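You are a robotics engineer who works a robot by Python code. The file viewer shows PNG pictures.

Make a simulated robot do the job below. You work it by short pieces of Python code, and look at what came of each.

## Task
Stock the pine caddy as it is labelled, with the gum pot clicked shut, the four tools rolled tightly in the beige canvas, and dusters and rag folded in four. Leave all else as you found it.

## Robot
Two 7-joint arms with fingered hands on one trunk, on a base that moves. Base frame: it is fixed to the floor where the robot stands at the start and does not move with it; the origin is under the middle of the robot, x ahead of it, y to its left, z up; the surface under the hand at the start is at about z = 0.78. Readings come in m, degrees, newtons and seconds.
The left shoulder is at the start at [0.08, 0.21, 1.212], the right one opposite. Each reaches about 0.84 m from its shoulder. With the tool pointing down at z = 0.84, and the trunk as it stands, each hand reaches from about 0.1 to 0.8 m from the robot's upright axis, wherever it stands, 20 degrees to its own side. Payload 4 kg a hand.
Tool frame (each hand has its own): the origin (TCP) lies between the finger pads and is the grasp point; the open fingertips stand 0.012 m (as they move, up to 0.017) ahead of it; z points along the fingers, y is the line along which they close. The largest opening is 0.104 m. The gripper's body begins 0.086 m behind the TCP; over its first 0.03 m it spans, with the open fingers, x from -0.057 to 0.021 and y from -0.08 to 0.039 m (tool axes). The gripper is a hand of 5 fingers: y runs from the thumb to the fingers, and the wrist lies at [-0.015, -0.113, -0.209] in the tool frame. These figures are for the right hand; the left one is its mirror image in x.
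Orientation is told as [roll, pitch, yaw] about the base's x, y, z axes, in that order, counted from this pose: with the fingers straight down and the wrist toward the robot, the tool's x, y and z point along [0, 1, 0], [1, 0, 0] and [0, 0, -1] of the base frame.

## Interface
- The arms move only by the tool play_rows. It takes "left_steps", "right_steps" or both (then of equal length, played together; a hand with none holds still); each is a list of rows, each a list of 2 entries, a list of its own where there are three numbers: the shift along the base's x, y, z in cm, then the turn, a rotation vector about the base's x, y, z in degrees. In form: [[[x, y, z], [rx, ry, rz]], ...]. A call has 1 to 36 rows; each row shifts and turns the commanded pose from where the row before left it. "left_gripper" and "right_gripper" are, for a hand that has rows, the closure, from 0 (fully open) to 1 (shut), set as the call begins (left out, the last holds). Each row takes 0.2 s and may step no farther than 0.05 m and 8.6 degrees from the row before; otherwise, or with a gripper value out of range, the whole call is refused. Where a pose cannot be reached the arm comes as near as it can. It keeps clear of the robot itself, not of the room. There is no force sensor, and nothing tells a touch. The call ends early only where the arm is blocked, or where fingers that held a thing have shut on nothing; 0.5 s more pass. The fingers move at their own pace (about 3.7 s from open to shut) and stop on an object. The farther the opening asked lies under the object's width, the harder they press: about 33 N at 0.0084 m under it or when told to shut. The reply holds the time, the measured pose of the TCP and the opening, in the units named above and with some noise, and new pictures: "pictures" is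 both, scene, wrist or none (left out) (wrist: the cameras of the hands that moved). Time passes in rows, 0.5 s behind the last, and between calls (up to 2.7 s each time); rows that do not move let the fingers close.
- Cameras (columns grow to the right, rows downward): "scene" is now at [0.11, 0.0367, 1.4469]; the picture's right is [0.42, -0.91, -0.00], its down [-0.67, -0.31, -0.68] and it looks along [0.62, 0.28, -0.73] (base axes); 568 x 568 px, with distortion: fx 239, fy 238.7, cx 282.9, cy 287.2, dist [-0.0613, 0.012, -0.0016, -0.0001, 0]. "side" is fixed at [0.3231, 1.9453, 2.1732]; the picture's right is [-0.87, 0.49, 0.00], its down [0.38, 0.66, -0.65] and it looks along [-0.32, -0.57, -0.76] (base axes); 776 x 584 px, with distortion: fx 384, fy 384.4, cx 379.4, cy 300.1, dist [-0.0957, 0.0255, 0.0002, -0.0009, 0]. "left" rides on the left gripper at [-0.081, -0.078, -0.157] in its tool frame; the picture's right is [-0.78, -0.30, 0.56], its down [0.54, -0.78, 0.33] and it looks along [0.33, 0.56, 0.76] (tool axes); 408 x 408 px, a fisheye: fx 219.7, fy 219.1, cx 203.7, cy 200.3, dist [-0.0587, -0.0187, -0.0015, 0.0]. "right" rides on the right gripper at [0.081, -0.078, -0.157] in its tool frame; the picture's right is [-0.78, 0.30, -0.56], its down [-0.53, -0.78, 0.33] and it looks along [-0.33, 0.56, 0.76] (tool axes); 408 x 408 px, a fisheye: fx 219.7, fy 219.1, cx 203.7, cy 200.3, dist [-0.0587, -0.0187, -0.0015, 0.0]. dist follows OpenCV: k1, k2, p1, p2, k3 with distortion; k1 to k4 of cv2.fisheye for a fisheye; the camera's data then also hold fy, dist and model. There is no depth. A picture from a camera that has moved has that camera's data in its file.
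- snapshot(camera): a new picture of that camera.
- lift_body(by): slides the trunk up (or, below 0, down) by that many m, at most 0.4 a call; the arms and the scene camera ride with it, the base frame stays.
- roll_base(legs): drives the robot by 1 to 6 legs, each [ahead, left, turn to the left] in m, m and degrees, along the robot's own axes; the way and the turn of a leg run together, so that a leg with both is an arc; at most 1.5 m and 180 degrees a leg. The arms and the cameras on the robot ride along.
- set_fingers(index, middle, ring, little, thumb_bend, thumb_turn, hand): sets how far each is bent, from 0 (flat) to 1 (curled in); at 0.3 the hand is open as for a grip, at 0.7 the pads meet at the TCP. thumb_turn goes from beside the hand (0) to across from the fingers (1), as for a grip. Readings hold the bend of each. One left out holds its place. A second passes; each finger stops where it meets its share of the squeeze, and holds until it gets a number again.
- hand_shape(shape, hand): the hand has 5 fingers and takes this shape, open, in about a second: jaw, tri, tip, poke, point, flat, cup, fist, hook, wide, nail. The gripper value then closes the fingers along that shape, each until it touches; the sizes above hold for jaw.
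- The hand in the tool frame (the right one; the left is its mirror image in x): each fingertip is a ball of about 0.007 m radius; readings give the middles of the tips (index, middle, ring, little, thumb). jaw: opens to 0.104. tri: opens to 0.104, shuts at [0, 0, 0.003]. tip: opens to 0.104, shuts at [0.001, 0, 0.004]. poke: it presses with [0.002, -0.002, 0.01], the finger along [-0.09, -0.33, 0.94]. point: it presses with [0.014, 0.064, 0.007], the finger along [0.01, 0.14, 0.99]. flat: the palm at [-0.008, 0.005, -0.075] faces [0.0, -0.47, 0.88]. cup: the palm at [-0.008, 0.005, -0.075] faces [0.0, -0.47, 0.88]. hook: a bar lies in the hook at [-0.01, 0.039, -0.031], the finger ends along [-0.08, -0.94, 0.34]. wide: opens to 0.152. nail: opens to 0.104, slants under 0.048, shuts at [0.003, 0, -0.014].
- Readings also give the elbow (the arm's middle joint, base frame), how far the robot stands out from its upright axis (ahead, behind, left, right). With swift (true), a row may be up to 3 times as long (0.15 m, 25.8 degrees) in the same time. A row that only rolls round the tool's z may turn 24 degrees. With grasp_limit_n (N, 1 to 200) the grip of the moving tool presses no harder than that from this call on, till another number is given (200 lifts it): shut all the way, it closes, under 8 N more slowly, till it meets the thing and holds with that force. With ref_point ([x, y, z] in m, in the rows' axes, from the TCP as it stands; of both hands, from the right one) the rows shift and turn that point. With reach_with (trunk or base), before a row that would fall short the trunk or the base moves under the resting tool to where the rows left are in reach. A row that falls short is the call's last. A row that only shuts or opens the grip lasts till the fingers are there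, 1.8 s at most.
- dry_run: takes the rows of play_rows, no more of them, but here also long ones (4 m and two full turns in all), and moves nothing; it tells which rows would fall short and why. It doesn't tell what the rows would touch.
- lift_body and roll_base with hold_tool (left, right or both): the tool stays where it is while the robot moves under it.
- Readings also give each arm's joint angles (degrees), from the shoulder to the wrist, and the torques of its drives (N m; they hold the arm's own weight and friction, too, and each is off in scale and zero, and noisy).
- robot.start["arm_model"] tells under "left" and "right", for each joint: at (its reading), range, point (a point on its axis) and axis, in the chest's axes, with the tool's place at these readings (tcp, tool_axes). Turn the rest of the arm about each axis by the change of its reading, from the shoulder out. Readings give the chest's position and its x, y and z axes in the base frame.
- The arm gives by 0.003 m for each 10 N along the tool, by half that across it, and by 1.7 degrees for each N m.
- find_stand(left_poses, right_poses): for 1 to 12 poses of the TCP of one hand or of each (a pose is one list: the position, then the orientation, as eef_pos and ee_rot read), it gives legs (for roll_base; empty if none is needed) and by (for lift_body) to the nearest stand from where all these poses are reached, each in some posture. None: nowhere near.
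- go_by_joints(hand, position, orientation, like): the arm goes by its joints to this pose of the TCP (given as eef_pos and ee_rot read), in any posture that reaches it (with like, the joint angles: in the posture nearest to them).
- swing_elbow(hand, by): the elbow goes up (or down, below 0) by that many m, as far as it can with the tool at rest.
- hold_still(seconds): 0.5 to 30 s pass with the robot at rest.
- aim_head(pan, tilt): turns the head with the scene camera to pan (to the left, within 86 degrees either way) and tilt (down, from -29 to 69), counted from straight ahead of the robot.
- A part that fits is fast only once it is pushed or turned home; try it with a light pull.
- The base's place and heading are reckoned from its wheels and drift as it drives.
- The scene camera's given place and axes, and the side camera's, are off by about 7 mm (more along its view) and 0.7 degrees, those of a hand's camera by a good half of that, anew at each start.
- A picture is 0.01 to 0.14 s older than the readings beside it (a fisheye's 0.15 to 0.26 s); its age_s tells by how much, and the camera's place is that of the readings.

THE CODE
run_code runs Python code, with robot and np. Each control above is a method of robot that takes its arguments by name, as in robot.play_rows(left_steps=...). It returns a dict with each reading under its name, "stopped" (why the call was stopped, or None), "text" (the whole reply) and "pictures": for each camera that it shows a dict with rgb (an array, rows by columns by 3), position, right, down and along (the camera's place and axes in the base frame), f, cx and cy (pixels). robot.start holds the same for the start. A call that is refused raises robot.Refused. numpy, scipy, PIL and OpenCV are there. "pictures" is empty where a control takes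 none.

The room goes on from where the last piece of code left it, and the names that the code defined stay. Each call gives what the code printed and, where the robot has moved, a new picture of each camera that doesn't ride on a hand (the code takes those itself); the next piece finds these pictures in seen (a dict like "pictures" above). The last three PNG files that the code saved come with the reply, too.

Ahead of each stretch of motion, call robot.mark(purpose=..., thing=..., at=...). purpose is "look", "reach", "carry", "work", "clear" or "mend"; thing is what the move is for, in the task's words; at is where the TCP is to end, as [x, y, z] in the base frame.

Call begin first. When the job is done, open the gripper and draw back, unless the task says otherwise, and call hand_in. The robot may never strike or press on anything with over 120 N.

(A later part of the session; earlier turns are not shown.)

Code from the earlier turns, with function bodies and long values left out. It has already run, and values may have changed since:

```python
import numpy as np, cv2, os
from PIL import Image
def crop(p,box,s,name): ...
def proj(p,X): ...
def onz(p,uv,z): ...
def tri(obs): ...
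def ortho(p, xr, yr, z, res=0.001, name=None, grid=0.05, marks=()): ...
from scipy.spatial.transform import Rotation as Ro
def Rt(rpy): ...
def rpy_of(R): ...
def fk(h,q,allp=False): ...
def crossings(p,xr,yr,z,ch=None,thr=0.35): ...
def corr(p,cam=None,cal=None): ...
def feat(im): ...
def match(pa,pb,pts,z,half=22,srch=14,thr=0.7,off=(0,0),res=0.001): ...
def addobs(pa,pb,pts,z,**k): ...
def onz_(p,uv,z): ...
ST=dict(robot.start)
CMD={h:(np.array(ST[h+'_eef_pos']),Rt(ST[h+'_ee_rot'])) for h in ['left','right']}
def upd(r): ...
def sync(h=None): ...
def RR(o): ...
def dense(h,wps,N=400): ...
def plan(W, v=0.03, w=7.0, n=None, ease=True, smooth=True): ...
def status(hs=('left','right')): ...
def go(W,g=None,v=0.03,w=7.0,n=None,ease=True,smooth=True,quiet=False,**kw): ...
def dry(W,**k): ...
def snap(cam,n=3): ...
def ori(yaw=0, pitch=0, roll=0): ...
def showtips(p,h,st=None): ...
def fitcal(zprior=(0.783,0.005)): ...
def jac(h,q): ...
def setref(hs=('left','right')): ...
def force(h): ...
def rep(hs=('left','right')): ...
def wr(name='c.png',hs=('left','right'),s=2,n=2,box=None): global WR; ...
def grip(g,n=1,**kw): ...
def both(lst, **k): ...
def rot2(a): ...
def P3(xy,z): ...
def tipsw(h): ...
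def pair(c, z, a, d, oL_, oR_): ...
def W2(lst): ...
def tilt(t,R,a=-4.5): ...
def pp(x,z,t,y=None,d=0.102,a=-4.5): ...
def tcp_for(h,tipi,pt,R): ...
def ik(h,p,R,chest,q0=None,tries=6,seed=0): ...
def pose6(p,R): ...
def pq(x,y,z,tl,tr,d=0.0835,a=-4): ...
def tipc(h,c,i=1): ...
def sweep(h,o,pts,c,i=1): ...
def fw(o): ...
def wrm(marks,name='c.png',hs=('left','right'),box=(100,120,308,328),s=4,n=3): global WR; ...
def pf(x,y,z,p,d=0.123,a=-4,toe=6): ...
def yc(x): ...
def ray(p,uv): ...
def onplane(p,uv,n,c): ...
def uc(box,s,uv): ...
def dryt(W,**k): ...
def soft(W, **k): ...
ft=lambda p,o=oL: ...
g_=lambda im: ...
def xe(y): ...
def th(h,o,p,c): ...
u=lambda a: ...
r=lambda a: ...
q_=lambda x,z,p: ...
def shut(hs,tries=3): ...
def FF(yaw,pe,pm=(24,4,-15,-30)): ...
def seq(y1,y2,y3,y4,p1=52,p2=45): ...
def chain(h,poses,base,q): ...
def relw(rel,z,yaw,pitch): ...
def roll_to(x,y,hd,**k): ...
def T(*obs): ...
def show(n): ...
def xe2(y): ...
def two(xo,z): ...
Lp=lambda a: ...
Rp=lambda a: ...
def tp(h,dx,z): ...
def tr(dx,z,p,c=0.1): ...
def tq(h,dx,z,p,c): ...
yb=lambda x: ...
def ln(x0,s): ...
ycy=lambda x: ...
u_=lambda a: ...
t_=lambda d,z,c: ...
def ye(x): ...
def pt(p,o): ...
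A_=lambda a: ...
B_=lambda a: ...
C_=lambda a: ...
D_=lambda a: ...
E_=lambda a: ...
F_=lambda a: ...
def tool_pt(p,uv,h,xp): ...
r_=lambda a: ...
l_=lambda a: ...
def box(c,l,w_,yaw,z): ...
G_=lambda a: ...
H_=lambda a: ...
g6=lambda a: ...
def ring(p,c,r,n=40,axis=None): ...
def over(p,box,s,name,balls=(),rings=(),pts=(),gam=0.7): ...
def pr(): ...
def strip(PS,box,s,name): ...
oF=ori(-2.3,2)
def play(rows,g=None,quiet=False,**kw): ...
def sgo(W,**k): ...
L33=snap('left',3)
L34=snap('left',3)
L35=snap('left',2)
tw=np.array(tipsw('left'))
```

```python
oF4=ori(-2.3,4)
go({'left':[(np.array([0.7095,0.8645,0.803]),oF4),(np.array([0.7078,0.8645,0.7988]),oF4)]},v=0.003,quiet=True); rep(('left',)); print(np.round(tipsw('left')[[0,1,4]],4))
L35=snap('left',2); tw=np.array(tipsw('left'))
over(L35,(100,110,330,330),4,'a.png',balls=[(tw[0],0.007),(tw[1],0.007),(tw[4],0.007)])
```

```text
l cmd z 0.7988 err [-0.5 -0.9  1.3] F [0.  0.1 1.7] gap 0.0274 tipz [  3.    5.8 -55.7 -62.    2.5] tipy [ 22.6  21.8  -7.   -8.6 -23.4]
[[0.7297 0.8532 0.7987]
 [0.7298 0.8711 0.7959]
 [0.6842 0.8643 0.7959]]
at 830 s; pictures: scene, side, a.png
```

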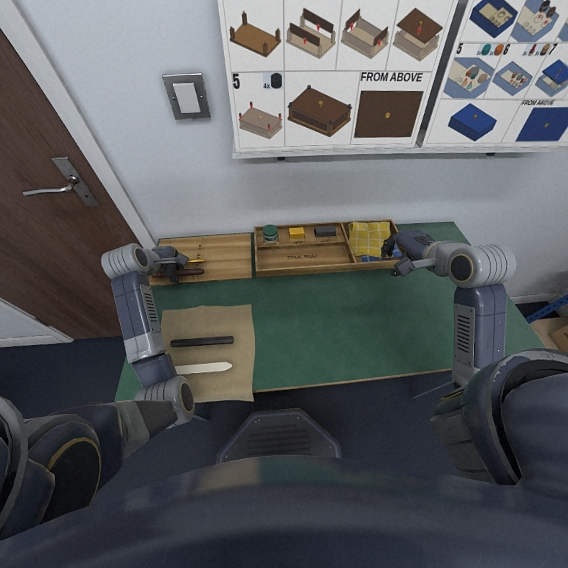

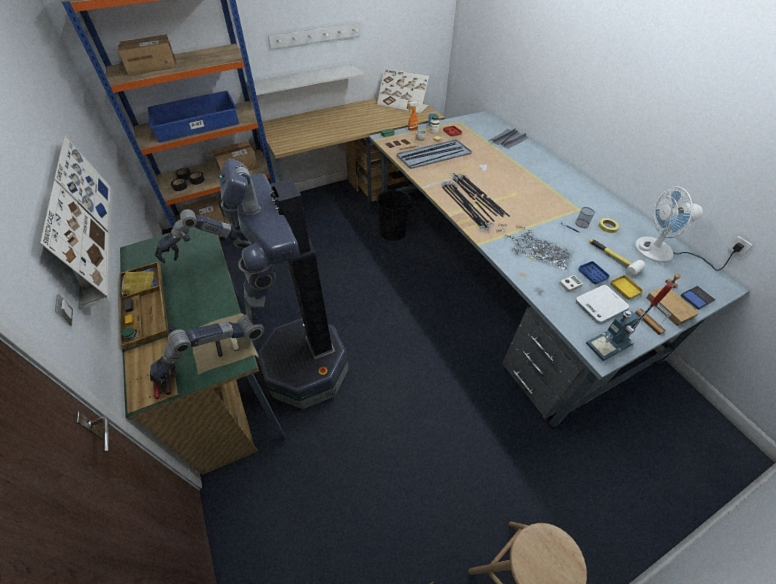

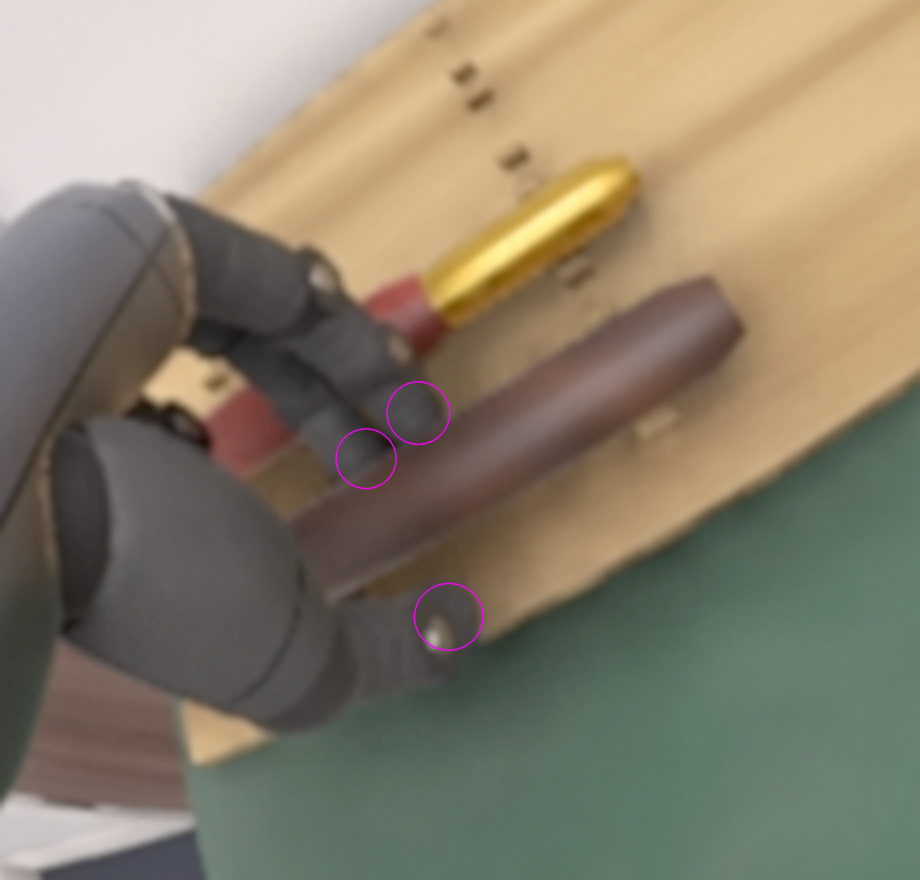

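```python
go({'left':[(np.array([0.7128,0.8645,0.7988]),oF)]},g={'left':1.0},n=4,grasp_limit_n=8,quiet=True); rep(('left',)); print(np.round(tipsw('left')[[0,1,4]],4))
if 0.014<ST['left_finger_gap']<0.023:
    robot.mark(purpose="carry",thing="four tools",at=[0.4445,0.780,0.794])
    soft({'left':[(CMD['left'][0]+[0,0,0.012],None)]},v=0.006,quiet=True); rep(('left',))
L34=snap('left',3); tw=np.array(tipsw('left')); print(np.round(tw[[0,1,4]],4))
over(L34,(100,110,330,330),4,'a.png',balls=[(tw[0],0.007),(tw[1],0.007),(tw[4],0.007)])
Image.fromarray(g_(ortho(L34,(0.67,0.80),(0.76,0.96),0.811,res=0.0002,grid=0.01,marks=tw[[0,1,4]]))).save('b.png')
```

```text
l cmd z 0.7988 err [-0.5 -0.6  0.3] F [-0.1  0.2 -0.4] gap 0.0202 tipz [  4.9   3.3 -59.3 -65.3   1.7] tipy [ 17.1  16.3  -7.2  -8.7 -14.8]
[[0.7292 0.8544 0.7949]
 [0.729  0.8706 0.7964]
 [0.6976 0.8645 0.7969]]
l cmd z 0.8108 err [-0.3 -0.9  0.4] F [ 0.3  0.1 -1.2] gap 0.0202 tipz [  4.    3.3 -64.8 -70.8   1.7] tipy [ 16.8  16.3  -4.9  -6.  -14.8]
[[0.7291 0.8551 0.8078]
 [0.7292 0.8703 0.8085]
 [0.6978 0.8642 0.809 ]]
at 833 s; pictures: scene, side, a.png, b.png
```

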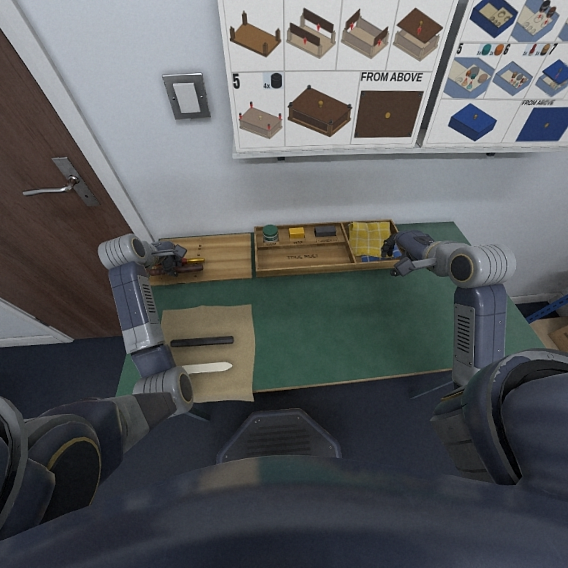

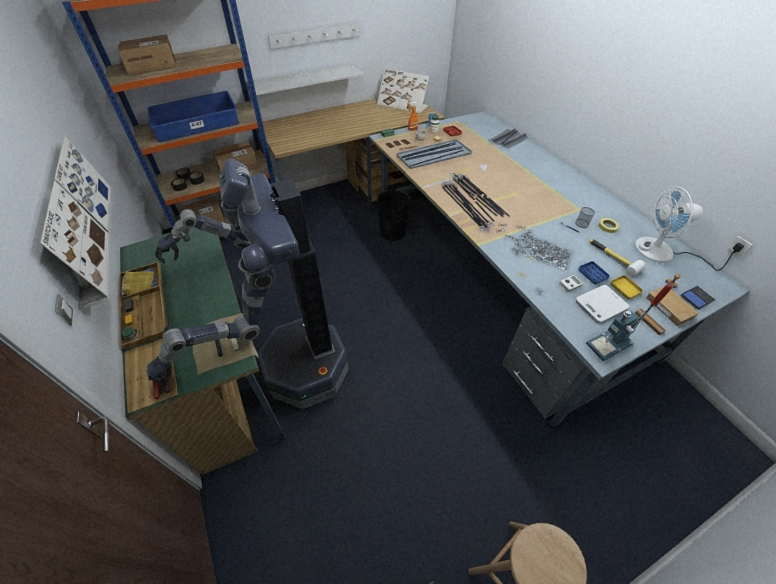

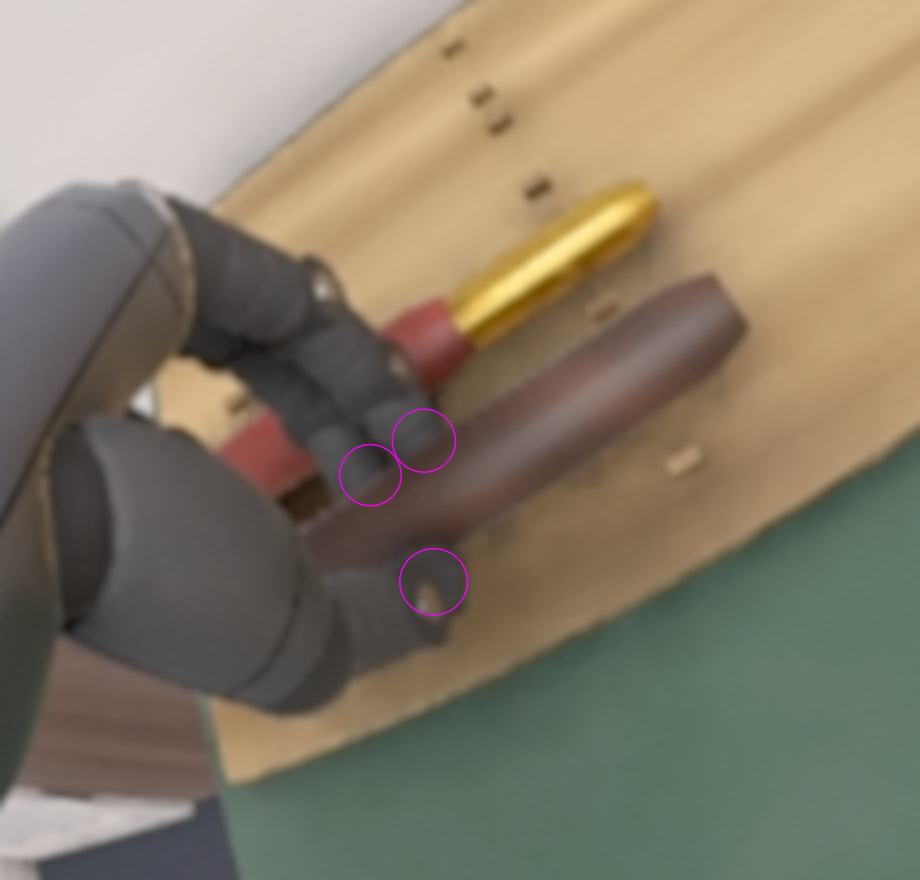

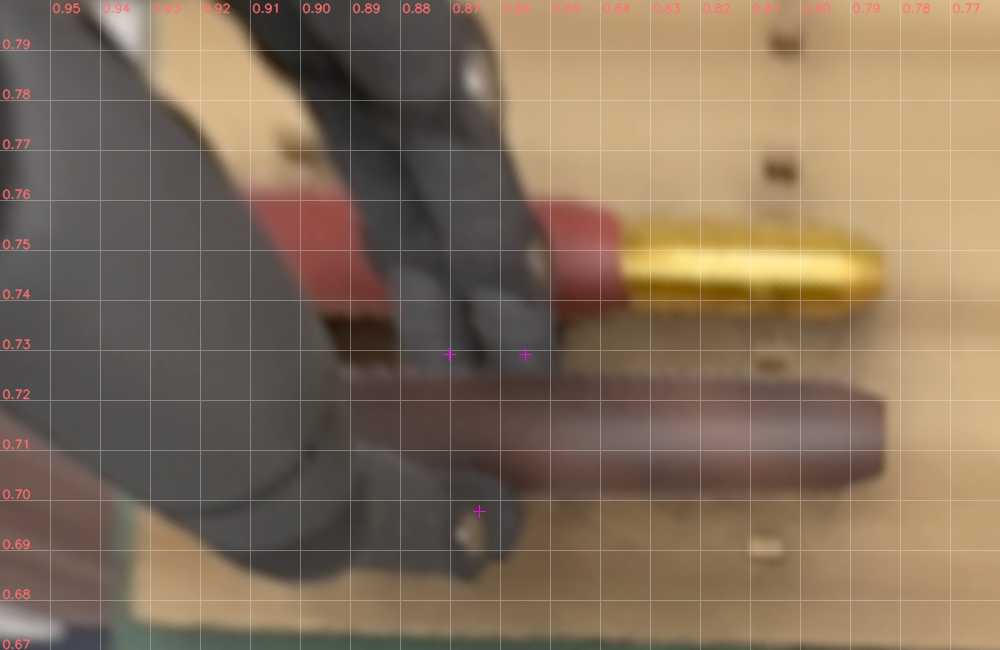

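```python
oC=ori(-4,2)
W={'left':[(np.array([0.69,0.858,0.832]),None),(np.array([0.58,0.82,0.835]),oC),(np.array([0.455,0.786,0.824]),oC),(np.array([0.4352,0.7815,0.808]),oC)]}
sgo(W,v=0.028); setref()
go({'left':[(np.array([0.4352,0.7815,0.7985]),oC)]},v=0.004,quiet=True); rep(('left',))
L36=snap('left',2); tw=np.array(tipsw('left')); print(np.round(tw[[0,1,4]],4))
ortho(L36,(0.36,0.52),(0.66,0.88),0.795,res=0.00025,name='a.png',grid=0.01)
```

```text
left pos [0.434, 0.7811, 0.8088] rot [0.1, -2.2, -3.7] gap 0.0187 err mm [-1.2 -0.4  0.8] q [-6.7, -30.0, -1.1, 141.0, -5.4, -72.1, 6.9] tq [-0.04, -0.5, 0.54, 6.6, 0.03, 0.93, -0.05]
l cmd z 0.7985 err [-0.4 -1.   0.1] F [-0.2 -0.   0.7] gap 0.0187 tipz [  4.    3.3 -66.  -71.4   2.3] tipy [ 16.8  16.3  -4.2  -4.6 -15.3]
[[0.4512 0.7715 0.7952]
 [0.4516 0.7867 0.7959]
 [0.4196 0.7817 0.7957]]
at 838 s; pictures: scene, side, a.png
```

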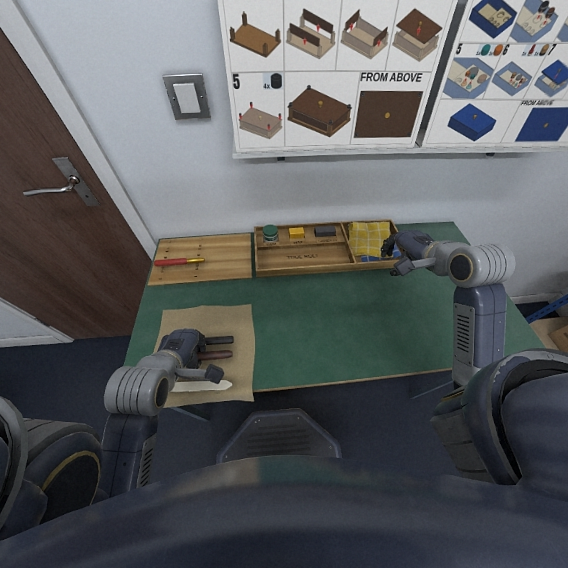

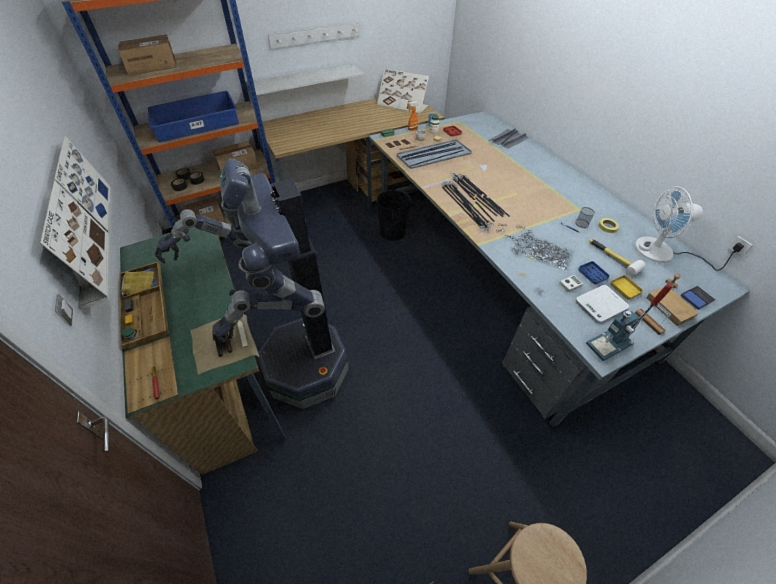

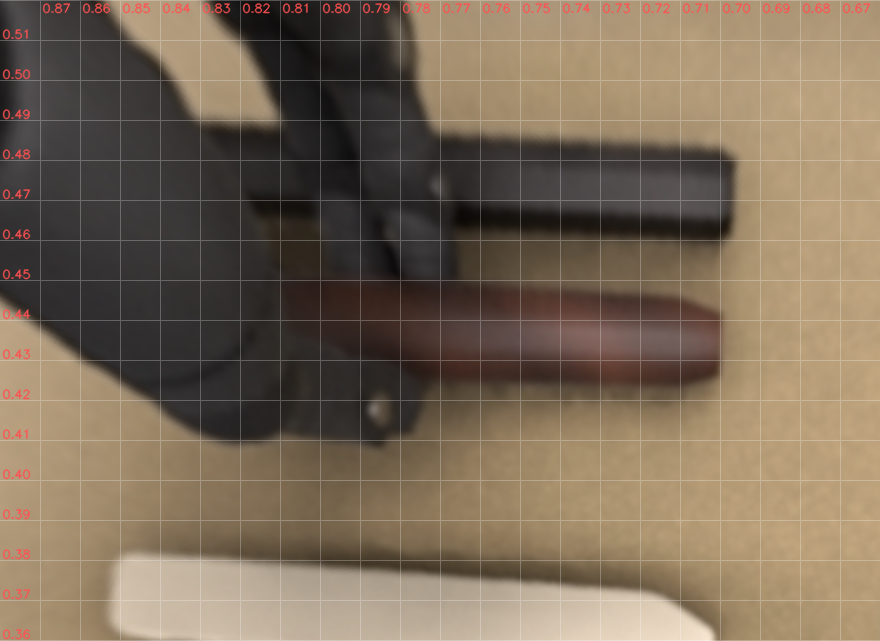

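```python
go({'left':[(np.array([0.4335,0.7815,0.7932]),oC)]},v=0.003,quiet=True); rep(('left',))
robot.mark(purpose="clear",thing="four tools",at=[0.45,0.79,0.83])
try: go({'left':[(np.array([0.4315,0.7815,0.7938]),oC)]},g={'left':0.73},n=3,quiet=True)
except RuntimeError: pass
print(ST['left_finger_gap'])
sgo({'left':[(np.array([0.4335,0.783,0.818]),oC),(np.array([0.47,0.805,0.84]),oC)]},v=0.02)
L37=snap('left',3); S37=snap('scene',3)
ortho(L37,(0.30,0.54),(0.62,0.94),0.790,res=0.0003,name='a.png',grid=0.01)
over(L37,(100,130,408,408),3,'b.png')
ortho(S37,(0.28,0.62),(0.58,1.0),0.79,res=0.0005,name='c.png',grid=0.02)
```

```text
l cmd z 0.7932 err [-0.5 -0.5  0.7] F [-0.3 -0.2  1.8] gap 0.0184 tipz [  4.    3.3 -66.  -71.4   2.3] tipy [ 16.8  16.3  -4.2  -4.6 -15.3]
0.0256
left pos [0.4693, 0.8048, 0.8409] rot [0.1, -2.1, -3.6] gap 0.0281 err mm [-0.7 -0.2  0.9] q [-3.2, -13.7, 6.6, 140.4, 3.5, -87.6, -2.0] tq [-0.46, 0.73, -0.04, 5.59, -0.02, 1.01, 0.03]
at 842 s; pictures: scene, side, a.png, b.png, c.png
```

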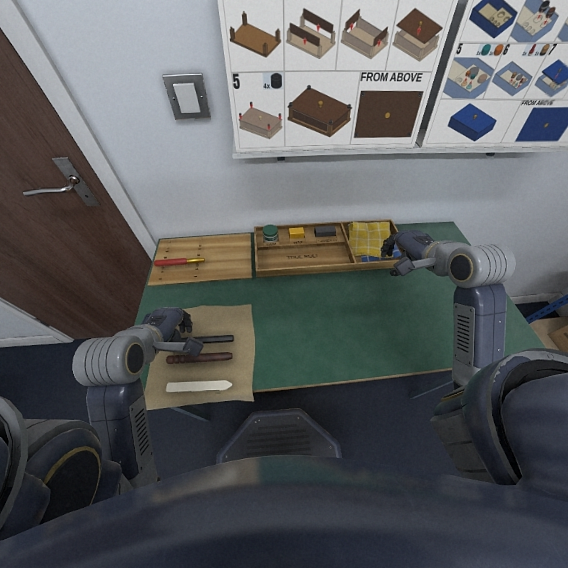

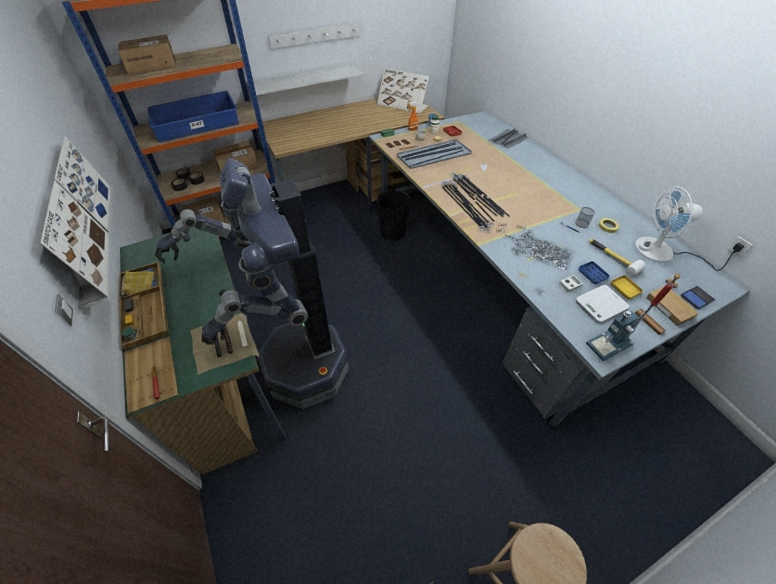

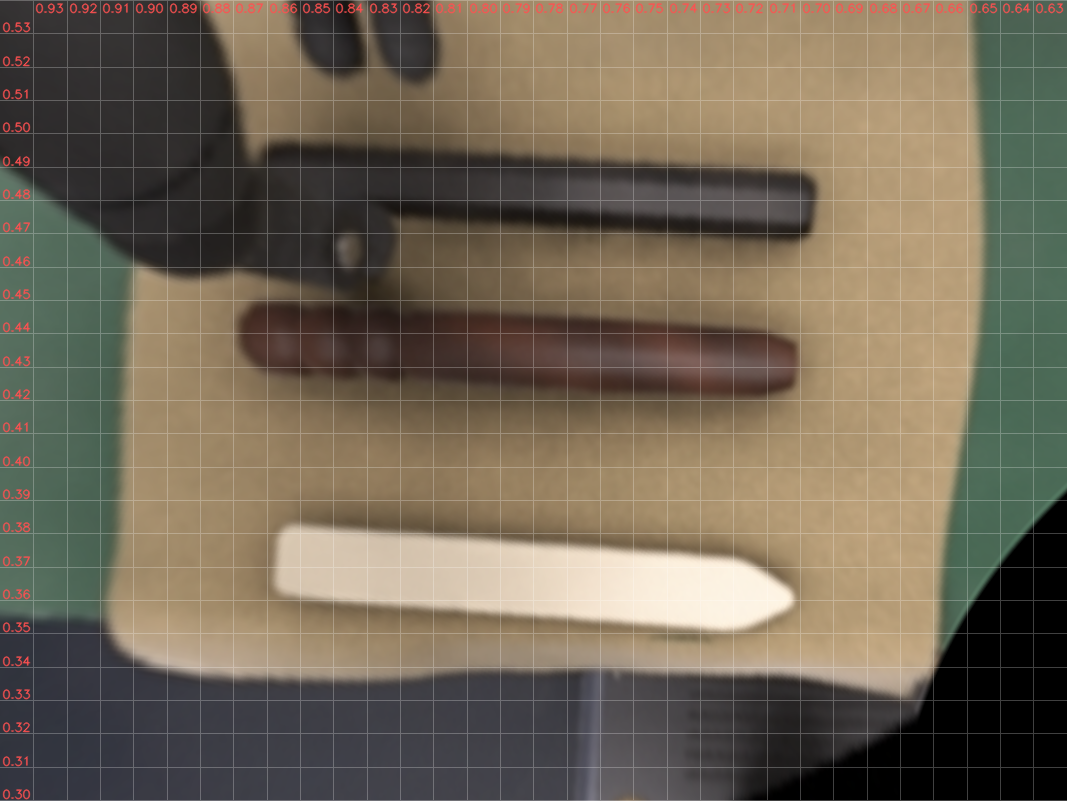

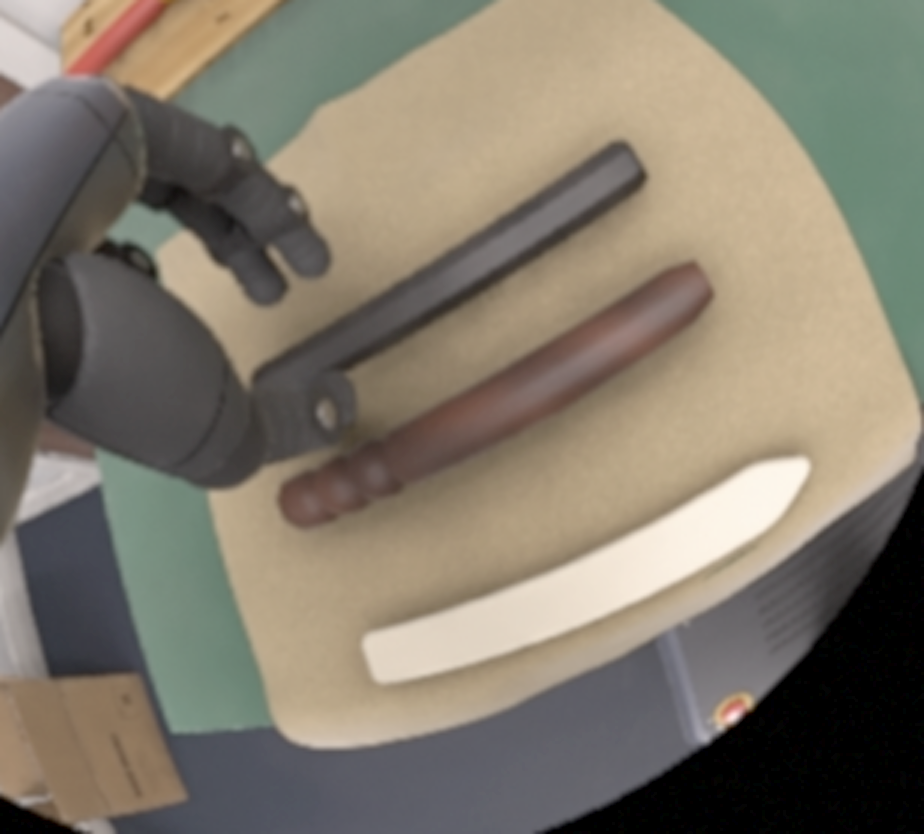

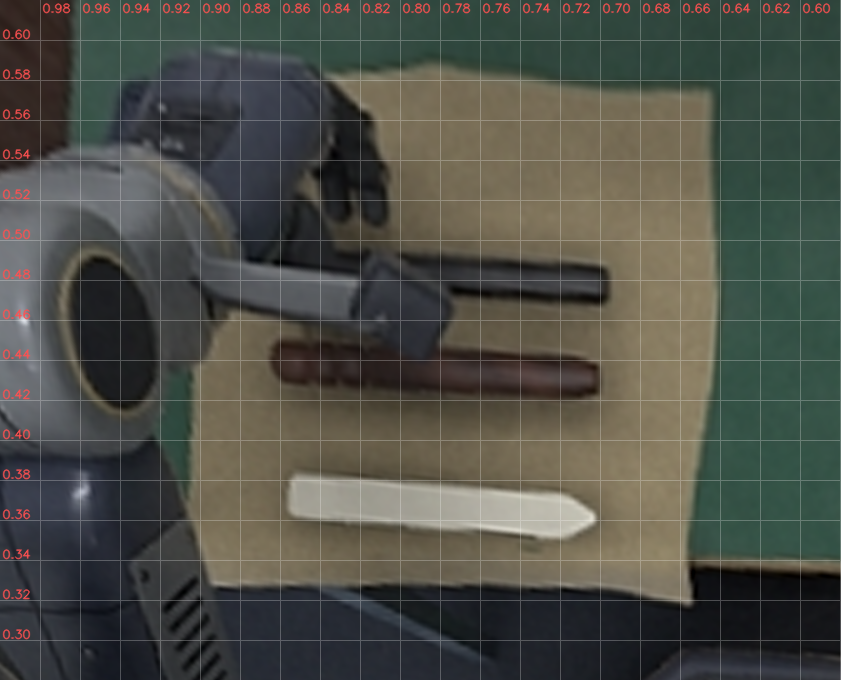

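```python
A0=-3.2; YC=0.782
def pp(x,z,p,d=0.092,toe=9,yc=None):
    yc=YC-(x-0.40)*0.056 if yc is None else yc
    return pair((x,yc),z,A0,d,ori(A0-toe,p),ori(A0+toe,p))
gath=[(np.array([0.39,0.782,0.81]),ori(-3,20)),(np.array([0.45,0.78,0.795]),ori(-3,0)),(np.array([0.60,0.83,0.85]),ori(-3,4)),(np.array([0.759,0.86,0.80]),ori(-2.3,4)),(np.array([0.459,0.78,0.815]),ori(-3,2))]
edge=[pp(0.33,0.80,50),pp(0.31,0.775,68),pp(0.355,0.765,70),pp(0.34,0.785,65),pp(0.36,0.85,45),pp(0.42,0.88,25),pp(0.48,0.83,5)]
strokes=[(np.array([x,0.778,0.805]),ori(-3,p)) for x,p in [(0.45,35),(0.47,0),(0.485,-43),(0.49,35),(0.525,-43),(0.53,35),(0.565,-43)]]
for bx in (0.02,0.0,-0.02):
  for cz in (1.137,1.20,1.25,1.30):
    b=(bx,0.803,cz,-3.3)
    e1,q1=chain('left',gath,b,ST['left_joint angles'])
    e2,q2=chain('left',[l for l,r in edge],b,q1[-1]); e3,q3=chain('right',[r for l,r in edge],b,[0,-10,-10,120,0,-80,0])
    e4,q4=chain('left',strokes,b,q2[-1])
    print(bx,cz,'gather',max(e1),'edge',max(e2),max(e3),'strokes',max(e4),'elbow@red',q1[3][3],'q edge',q2[2],'q stroke',q4[2],q4[-1])
```

```text
0.02 1.137 gather 0.0 edge 0.0 0.0 strokes 0.0 elbow@red 38.0 q edge [ -67.  -33.   -0.   85. -123.  -77.  136.] q stroke [ -47.   57.   52.   61.  -42. -107.    3.] [-28.  67.  36.  30. -31. -98.  12.]
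0.02 1.2 gather 0.0 edge 0.0 0.0 strokes 0.0 elbow@red 28.0 q edge [ -60.  -25.   -2.   68. -130.  -81.  147.] q stroke [ -38.   47.   33.   55.  -22. -102.   13.] [-26.  65.  36.  20. -31. -88.  14.]
0.02 1.25 gather 0.0 edge 0.0 0.0 strokes 0.08 elbow@red 12.0 q edge [ -64.  -18.   -1.   51. -127.  -88.  153.] q stroke [-36.  44.  29.  48. -19. -94.  15.] [-21.  67.  42.   4. -39. -76.  18.]
0.02 1.3 gather 1.49 edge 5.79 0.0 strokes 1.37 elbow@red 4.0 q edge [  22.   10. -145.   25.  -70. -108.  162.] q stroke [ -2.  58. -86.  38.  71. -72.  42.] [-17.  64. -88.   4.  89. -67.  22.]
0.0 1.137 gather 0.0 edge 0.0 0.0 strokes 0.0 elbow@red 27.0 q edge [ -59.  -32.    1.   85. -130.  -70.  140.] q stroke [ -39.   56.   38.   55.  -30. -108.    9.] [-24.  73.  34.  17. -31. -93.  14.]
0.0 1.2 gather 0.0 edge 0.0 0.0 strokes 13.14 elbow@red 13.0 q edge [ 18. -30. -17.  67. -16.  68.   2.] q stroke [105. -62. -90.  80. -64. -74.  -5.] [105. -62. -90.  79. -65. -63.  -3.]
0.0 1.25 gather 1.01 edge 6.19 0.0 strokes 1.19 elbow@red 4.0 q edge [  32.   15. -145.   37.  -79. -109.  154.] q stroke [ -0.  63. -85.  41.  73. -78.  42.] [-17.  69. -84.   4.  85. -73.  21.]
0.0 1.3 gather 3.0 edge 5.37 0.0 strokes 2.47 elbow@red 4.0 q edge [  14.   14. -145.   26.  -61. -108.  163.] q stroke [ -6.  58. -78.  29.  68. -73.  36.] [-17.  65. -98.   4.  99. -65.  21.]
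-0.02 1.137 gather 0.0 edge 0.0 0.0 strokes 0.45 elbow@red 12.0 q edge [ -69.  -30.    8.   84. -124.  -71.  139.] q stroke [ -36.   59.   37.   48.  -30. -105.    9.] [-19.  79.  33.   4. -31. -87.  17.]
-0.02 1.2 gather 0.94 edge 5.84 0.0 strokes 1.34 elbow@red 4.0 q edge [  38.   22. -145.   52.  -83. -107.  144.] q stroke [ -2.  63. -65.  41.  58. -89.  39.] [-16.  74. -86.   4.  87. -77.  20.]
-0.02 1.25 gather 2.53 edge 5.84 0.0 strokes 2.33 elbow@red 4.0 q edge [  43.   16. -145.   39.  -90. -102.  153.] q stroke [ -4.  63. -77.  32.  68. -79.  36.] [-16.  70. -97.   4.  97. -70.  21.]
-0.02 1.3 gather 4.54 edge 5.09 0.0 strokes 3.58 elbow@red 4.0 q edge [  13.   15. -141.   24.  -63. -105.  164.] q stroke [-12.  59. -66.  18.  61. -73.  29.] [ -16.   66. -116.    4.  116.  -63.   21.]
at 842 s; pictures: none, as the robot has not moved
```

```python
def emu(W,b,pre=None):
    cur=np.array([ST['robot x, y, heading'][0],ST['robot x, y, heading'][1],ST['chest position'][2]]); d=np.array(b[:3])-cur
    W_={h:[(np.array(p)-d,R) for p,R in W[h]] for h in W}
    if pre: W_={h:pre[h]+W_[h] for h in W}
    return dryt(W_)
mid=[pp(0.47,0.90,20,d=0.2)]
for b in [(0.045,0.80,1.137),(0.03,0.80,1.137),(0.015,0.80,1.137),(0.03,0.80,1.18),(0.015,0.80,1.18)]:
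    print(b,'|',emu(W2(mid+edge),b)[:230])
    Wl={'left':[mid[0][0]]+[edge[-1][0]]+strokes,'right':[mid[0][1]]+[(np.array([0.5,0.5,0.9]),ori(10,20))]*(1+len(strokes))}
    print('    strokes |',emu(Wl,b)[:230])
```

```text
(0.045, 0.8, 1.137) | every row is in reach
    strokes | every row is in reach
(0.03, 0.8, 1.137) | every row is in reach
    strokes | every row is in reach
(0.015, 0.8, 1.137) | every row is in reach
    strokes | every row is in reach
(0.03, 0.8, 1.18) | every row is in reach
    strokes | every row is in reach
(0.015, 0.8, 1.18) | every row is in reach
    strokes | every row is in reach
at 842 s; pictures: scene, side
```

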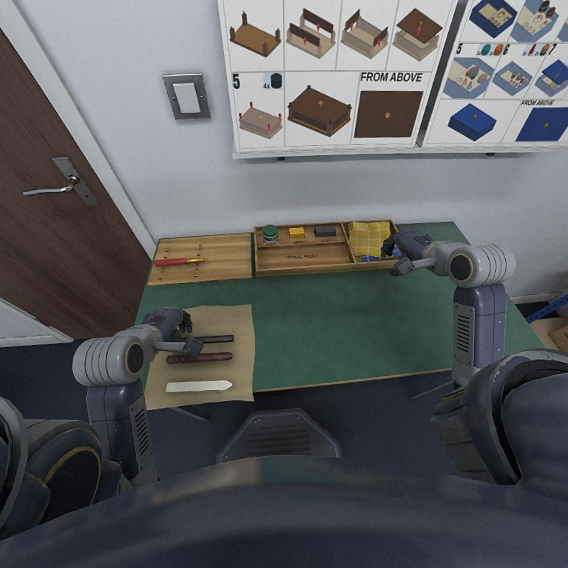

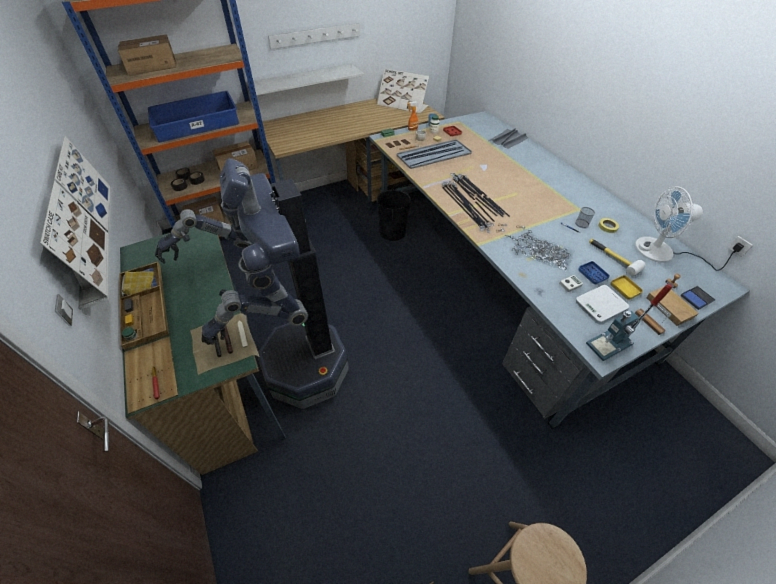

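```python
robot.mark(purpose="reach",thing="four tools",at=[0.39,0.782,0.81])
roll_to(0.03,0.80,-3.3,hold_tool='left')
status()
L38=snap('left',4); S38=snap('scene',4)
ortho(L38,(0.30,0.62),(0.62,0.94),0.790,res=0.0003,name='a.png',grid=0.01)
ortho(S38,(0.28,0.92),(0.52,1.0),0.79,res=0.0007,name='c.png',grid=0.02)
```

```text
None [0.0277, 0.803, -3.1]
left pos [0.4677, 0.8058, 0.8399] rot [0.2, -2.2, -3.6] gap 0.0281 err mm [0. 0. 0.] q [-22.9, 16.4, -13.7, 112.4, -18.7, -95.3, 29.6] tq [-0.51, 7.45, 0.23, 5.17, -0.44, 0.83, 0.02]
right pos [0.4813, 0.4594, 0.9197] rot [0.0, -14.1, 0.2] gap 0.0378 err mm [0. 0. 0.] q [76.5, 33.6, -56.9, 119.8, 38.5, -81.4, 0.5] tq [0.16, 7.16, 2.43, 3.53, 0.02, 1.04, -0.05]
at 847 s; pictures: scene, side, a.png, c.png
```

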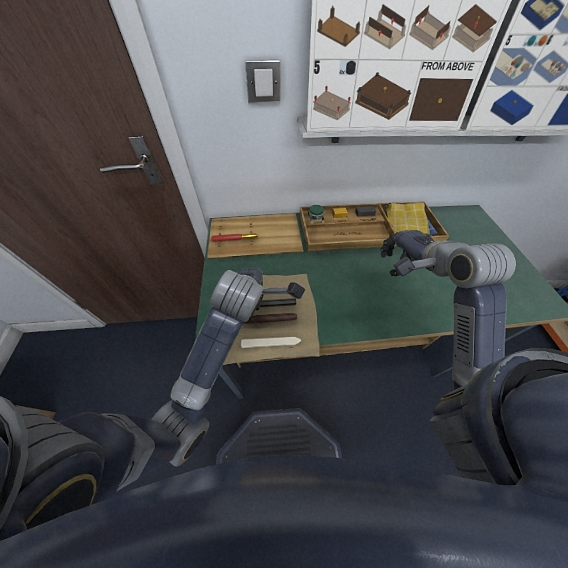

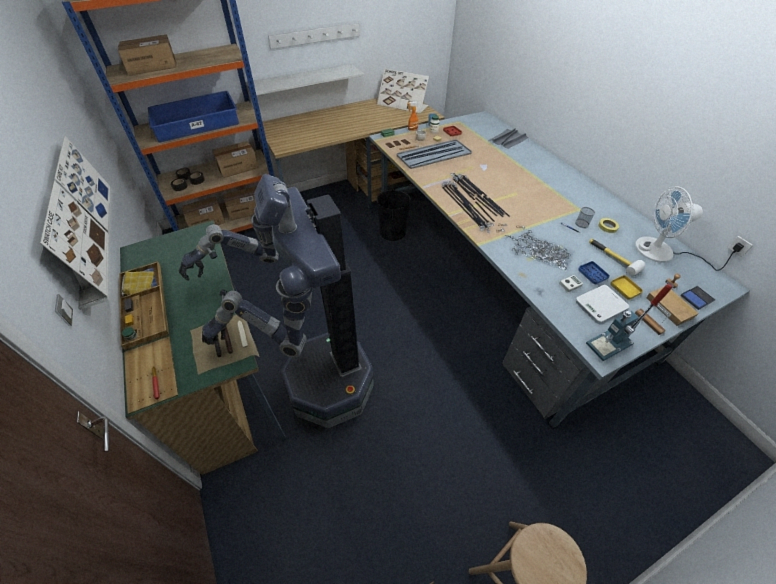

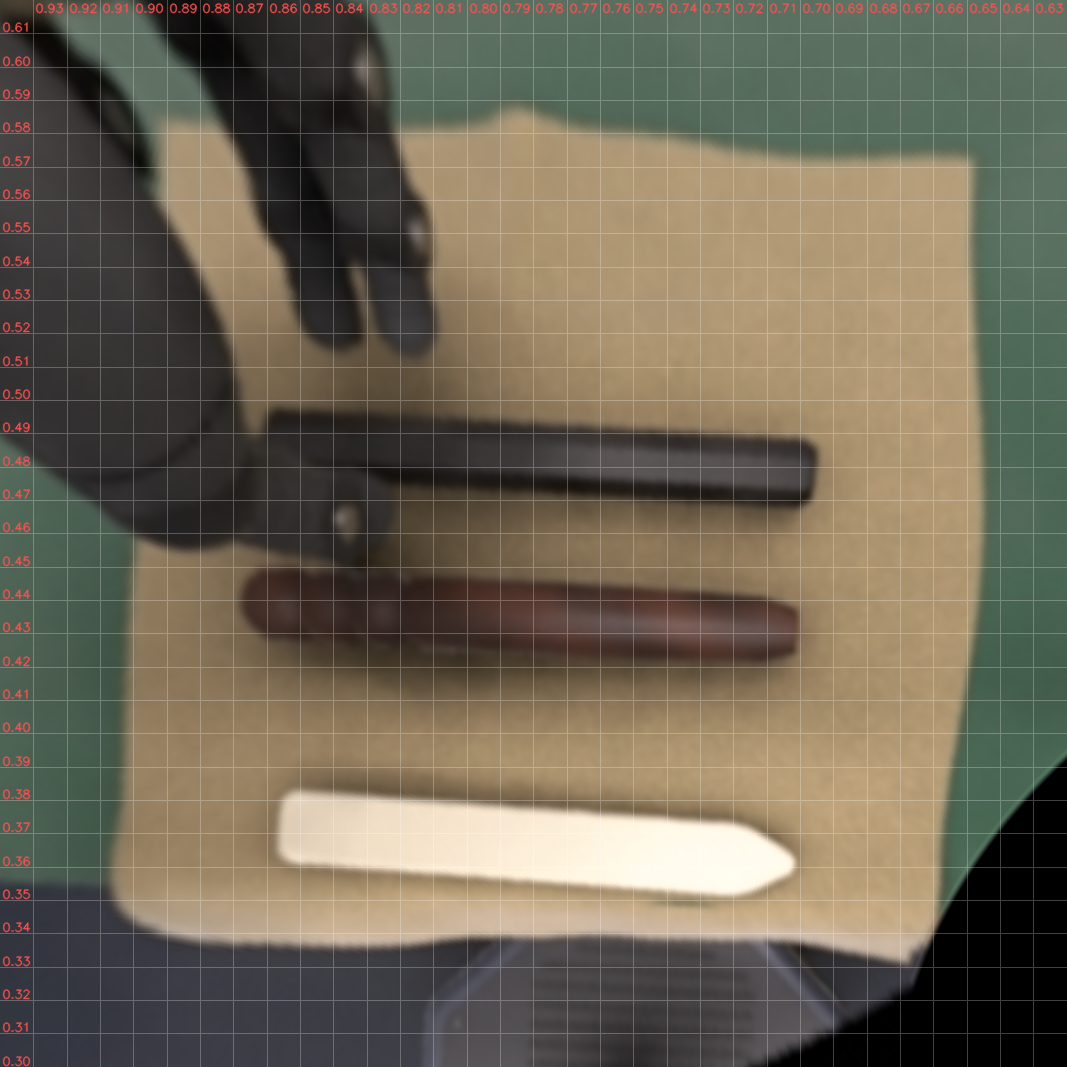

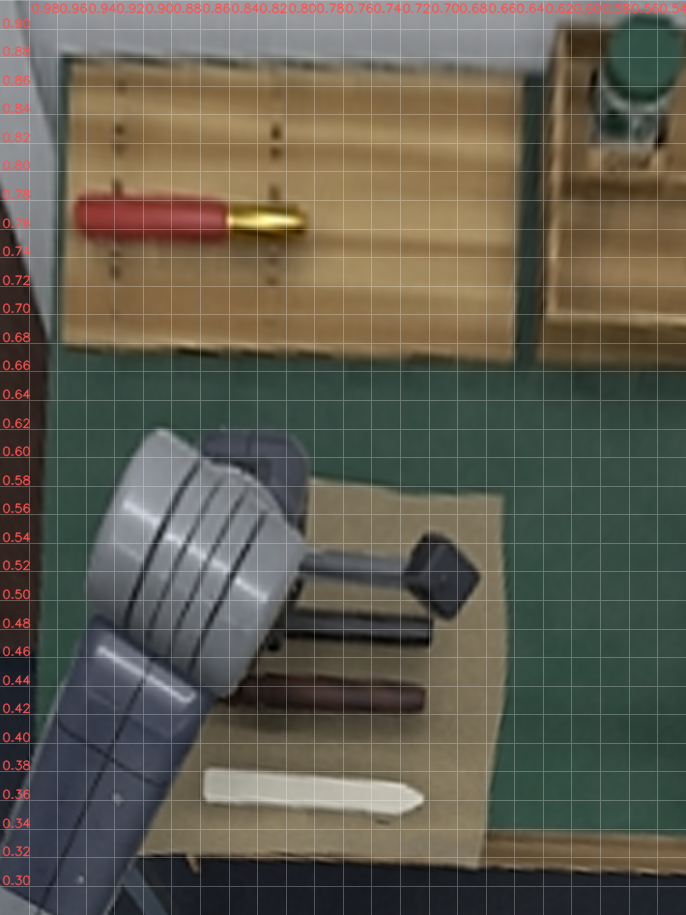

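```python
o20=ori(-3.3,20); c=0.15
yT=lambda x:0.7795-(x-0.367)*0.056
S1=[th('left',ori(-3.3,12),(0.37,0.79,0.825),c),th('left',o20,(0.340,yT(0.34),0.803),c),th('left',o20,(0.340,yT(0.34),0.7897),c)]
S2=[th('left',o20,(0.4075,yT(0.4075),0.7897),c)]
print(dryt({'left':S1+S2}))
robot.mark(purpose="work",thing="four tools",at=list(map(float,S2[0][0])))
go({'left':S1},g={'left':c},v=0.02,w=5,n=13,grasp_limit_n=3,quiet=True)
tw=np.array(tipsw('left')); print(np.round(tw[[0,1,4]],4)); setref()
dz=0.7897-tw[4][2]; dy=yT(0.34)-tw[4][1]; print(dz,dy)
S2=[(CMD['left'][0]+[0.006,dy,dz],o20),(S2[0][0]+[0.34-tw[4][0],dy,dz],o20)]
go({'left':S2},v=0.008,quiet=True,smooth=False); rep(('left',))
tw=np.array(tipsw('left')); print(np.round(tw[[0,1,4]],4))
L39=snap('left',2)
ortho(L39,(0.30,0.62),(0.62,0.94),0.790,res=0.0003,name='a.png',grid=0.01)
over(L39,(100,130,408,408),3,'b.png')
```

```text
every row is in reach
[[0.4352 0.7666 0.8248]
 [0.4371 0.785  0.8243]
 [0.3389 0.7809 0.7913]]
-0.0016421135154846 0.00010887307402385193
l cmd z 0.8086 err [-0.3 -0.1  0.7] F [-4.   1.1  1.6] gap 0.0889 tipz [  3.4   4.1 -55.9 -61.6   3.8] tipy [ 50.7  51.3  -7.   -8.6 -52.3]
[[0.5041 0.7626 0.8232]
 [0.5059 0.781  0.8227]
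 [0.4079 0.7773 0.7881]]
at 852 s; pictures: scene, side, a.png, b.png
```

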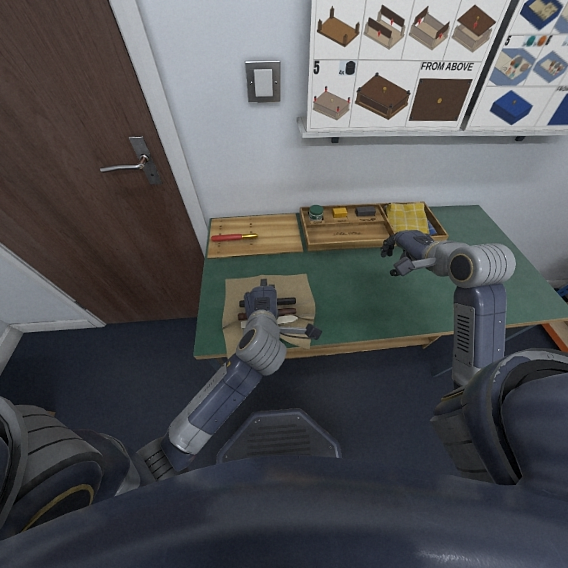

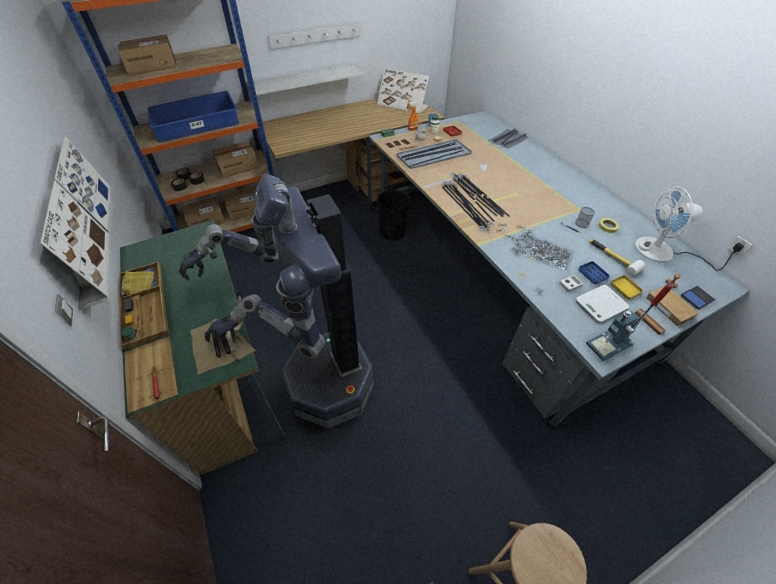

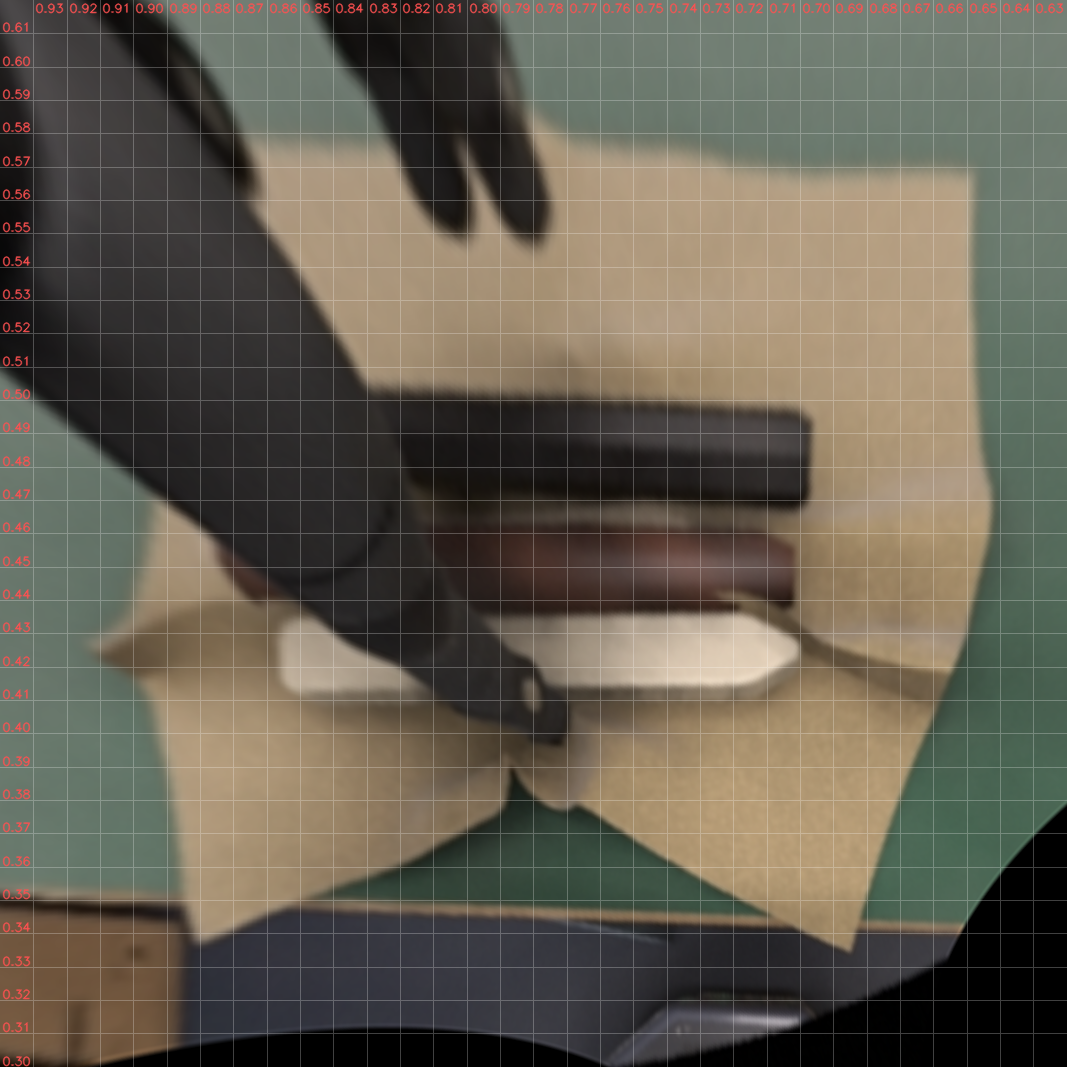

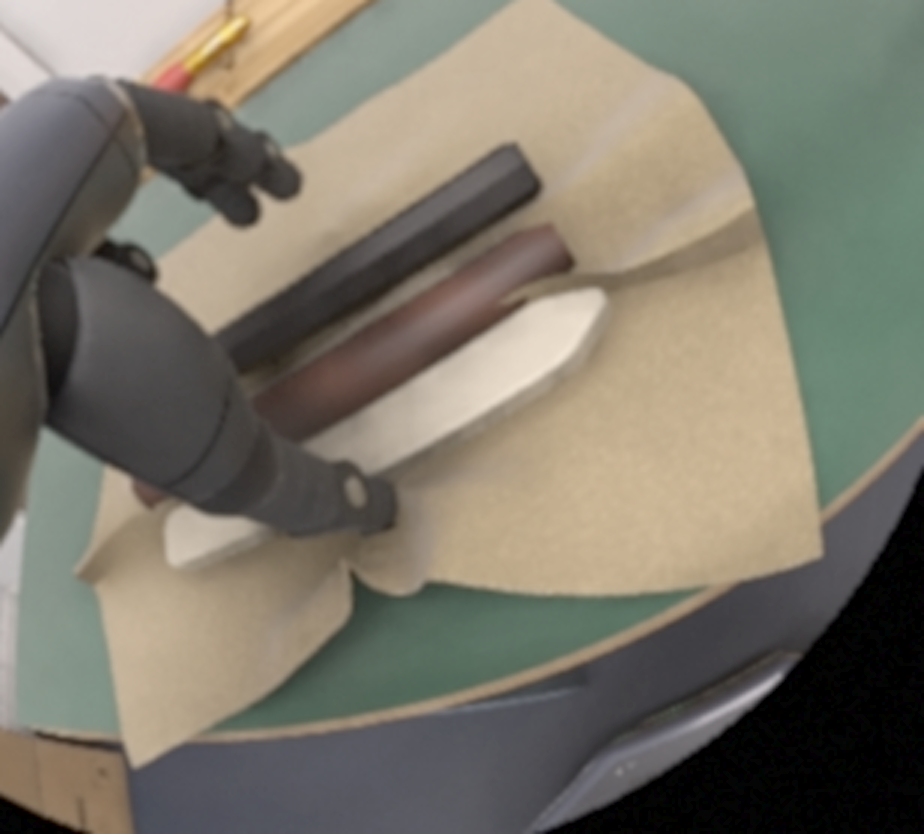

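```python
p0=CMD['left'][0].copy()
robot.mark(purpose="mend",thing="beige canvas",at=list(map(float,p0+[-0.055,0.003,0])))
go({'left':[(p0+[-0.055,0.0031,-0.001],None)]},v=0.008,quiet=True); rep(('left',))
tw=np.array(tipsw('left')); print(np.round(tw[[0,1,4]],4))
L40=snap('left',2)
ortho(L40,(0.30,0.62),(0.62,0.94),0.790,res=0.0003,name='a.png',grid=0.01)
over(L40,(100,130,408,408),3,'b.png')
```

```text
l cmd z 0.8076 err [ 0.1 -0.3  1.8] F [1.3 0.2 2.5] gap 0.0889 tipz [  3.4   4.1 -55.9 -61.6   3.8] tipy [ 50.7  51.3  -7.   -8.6 -52.3]
[[0.4495 0.7655 0.8234]
 [0.4513 0.7839 0.8229]
 [0.3534 0.7802 0.7881]]
at 855 s; pictures: scene, side, a.png, b.png
```

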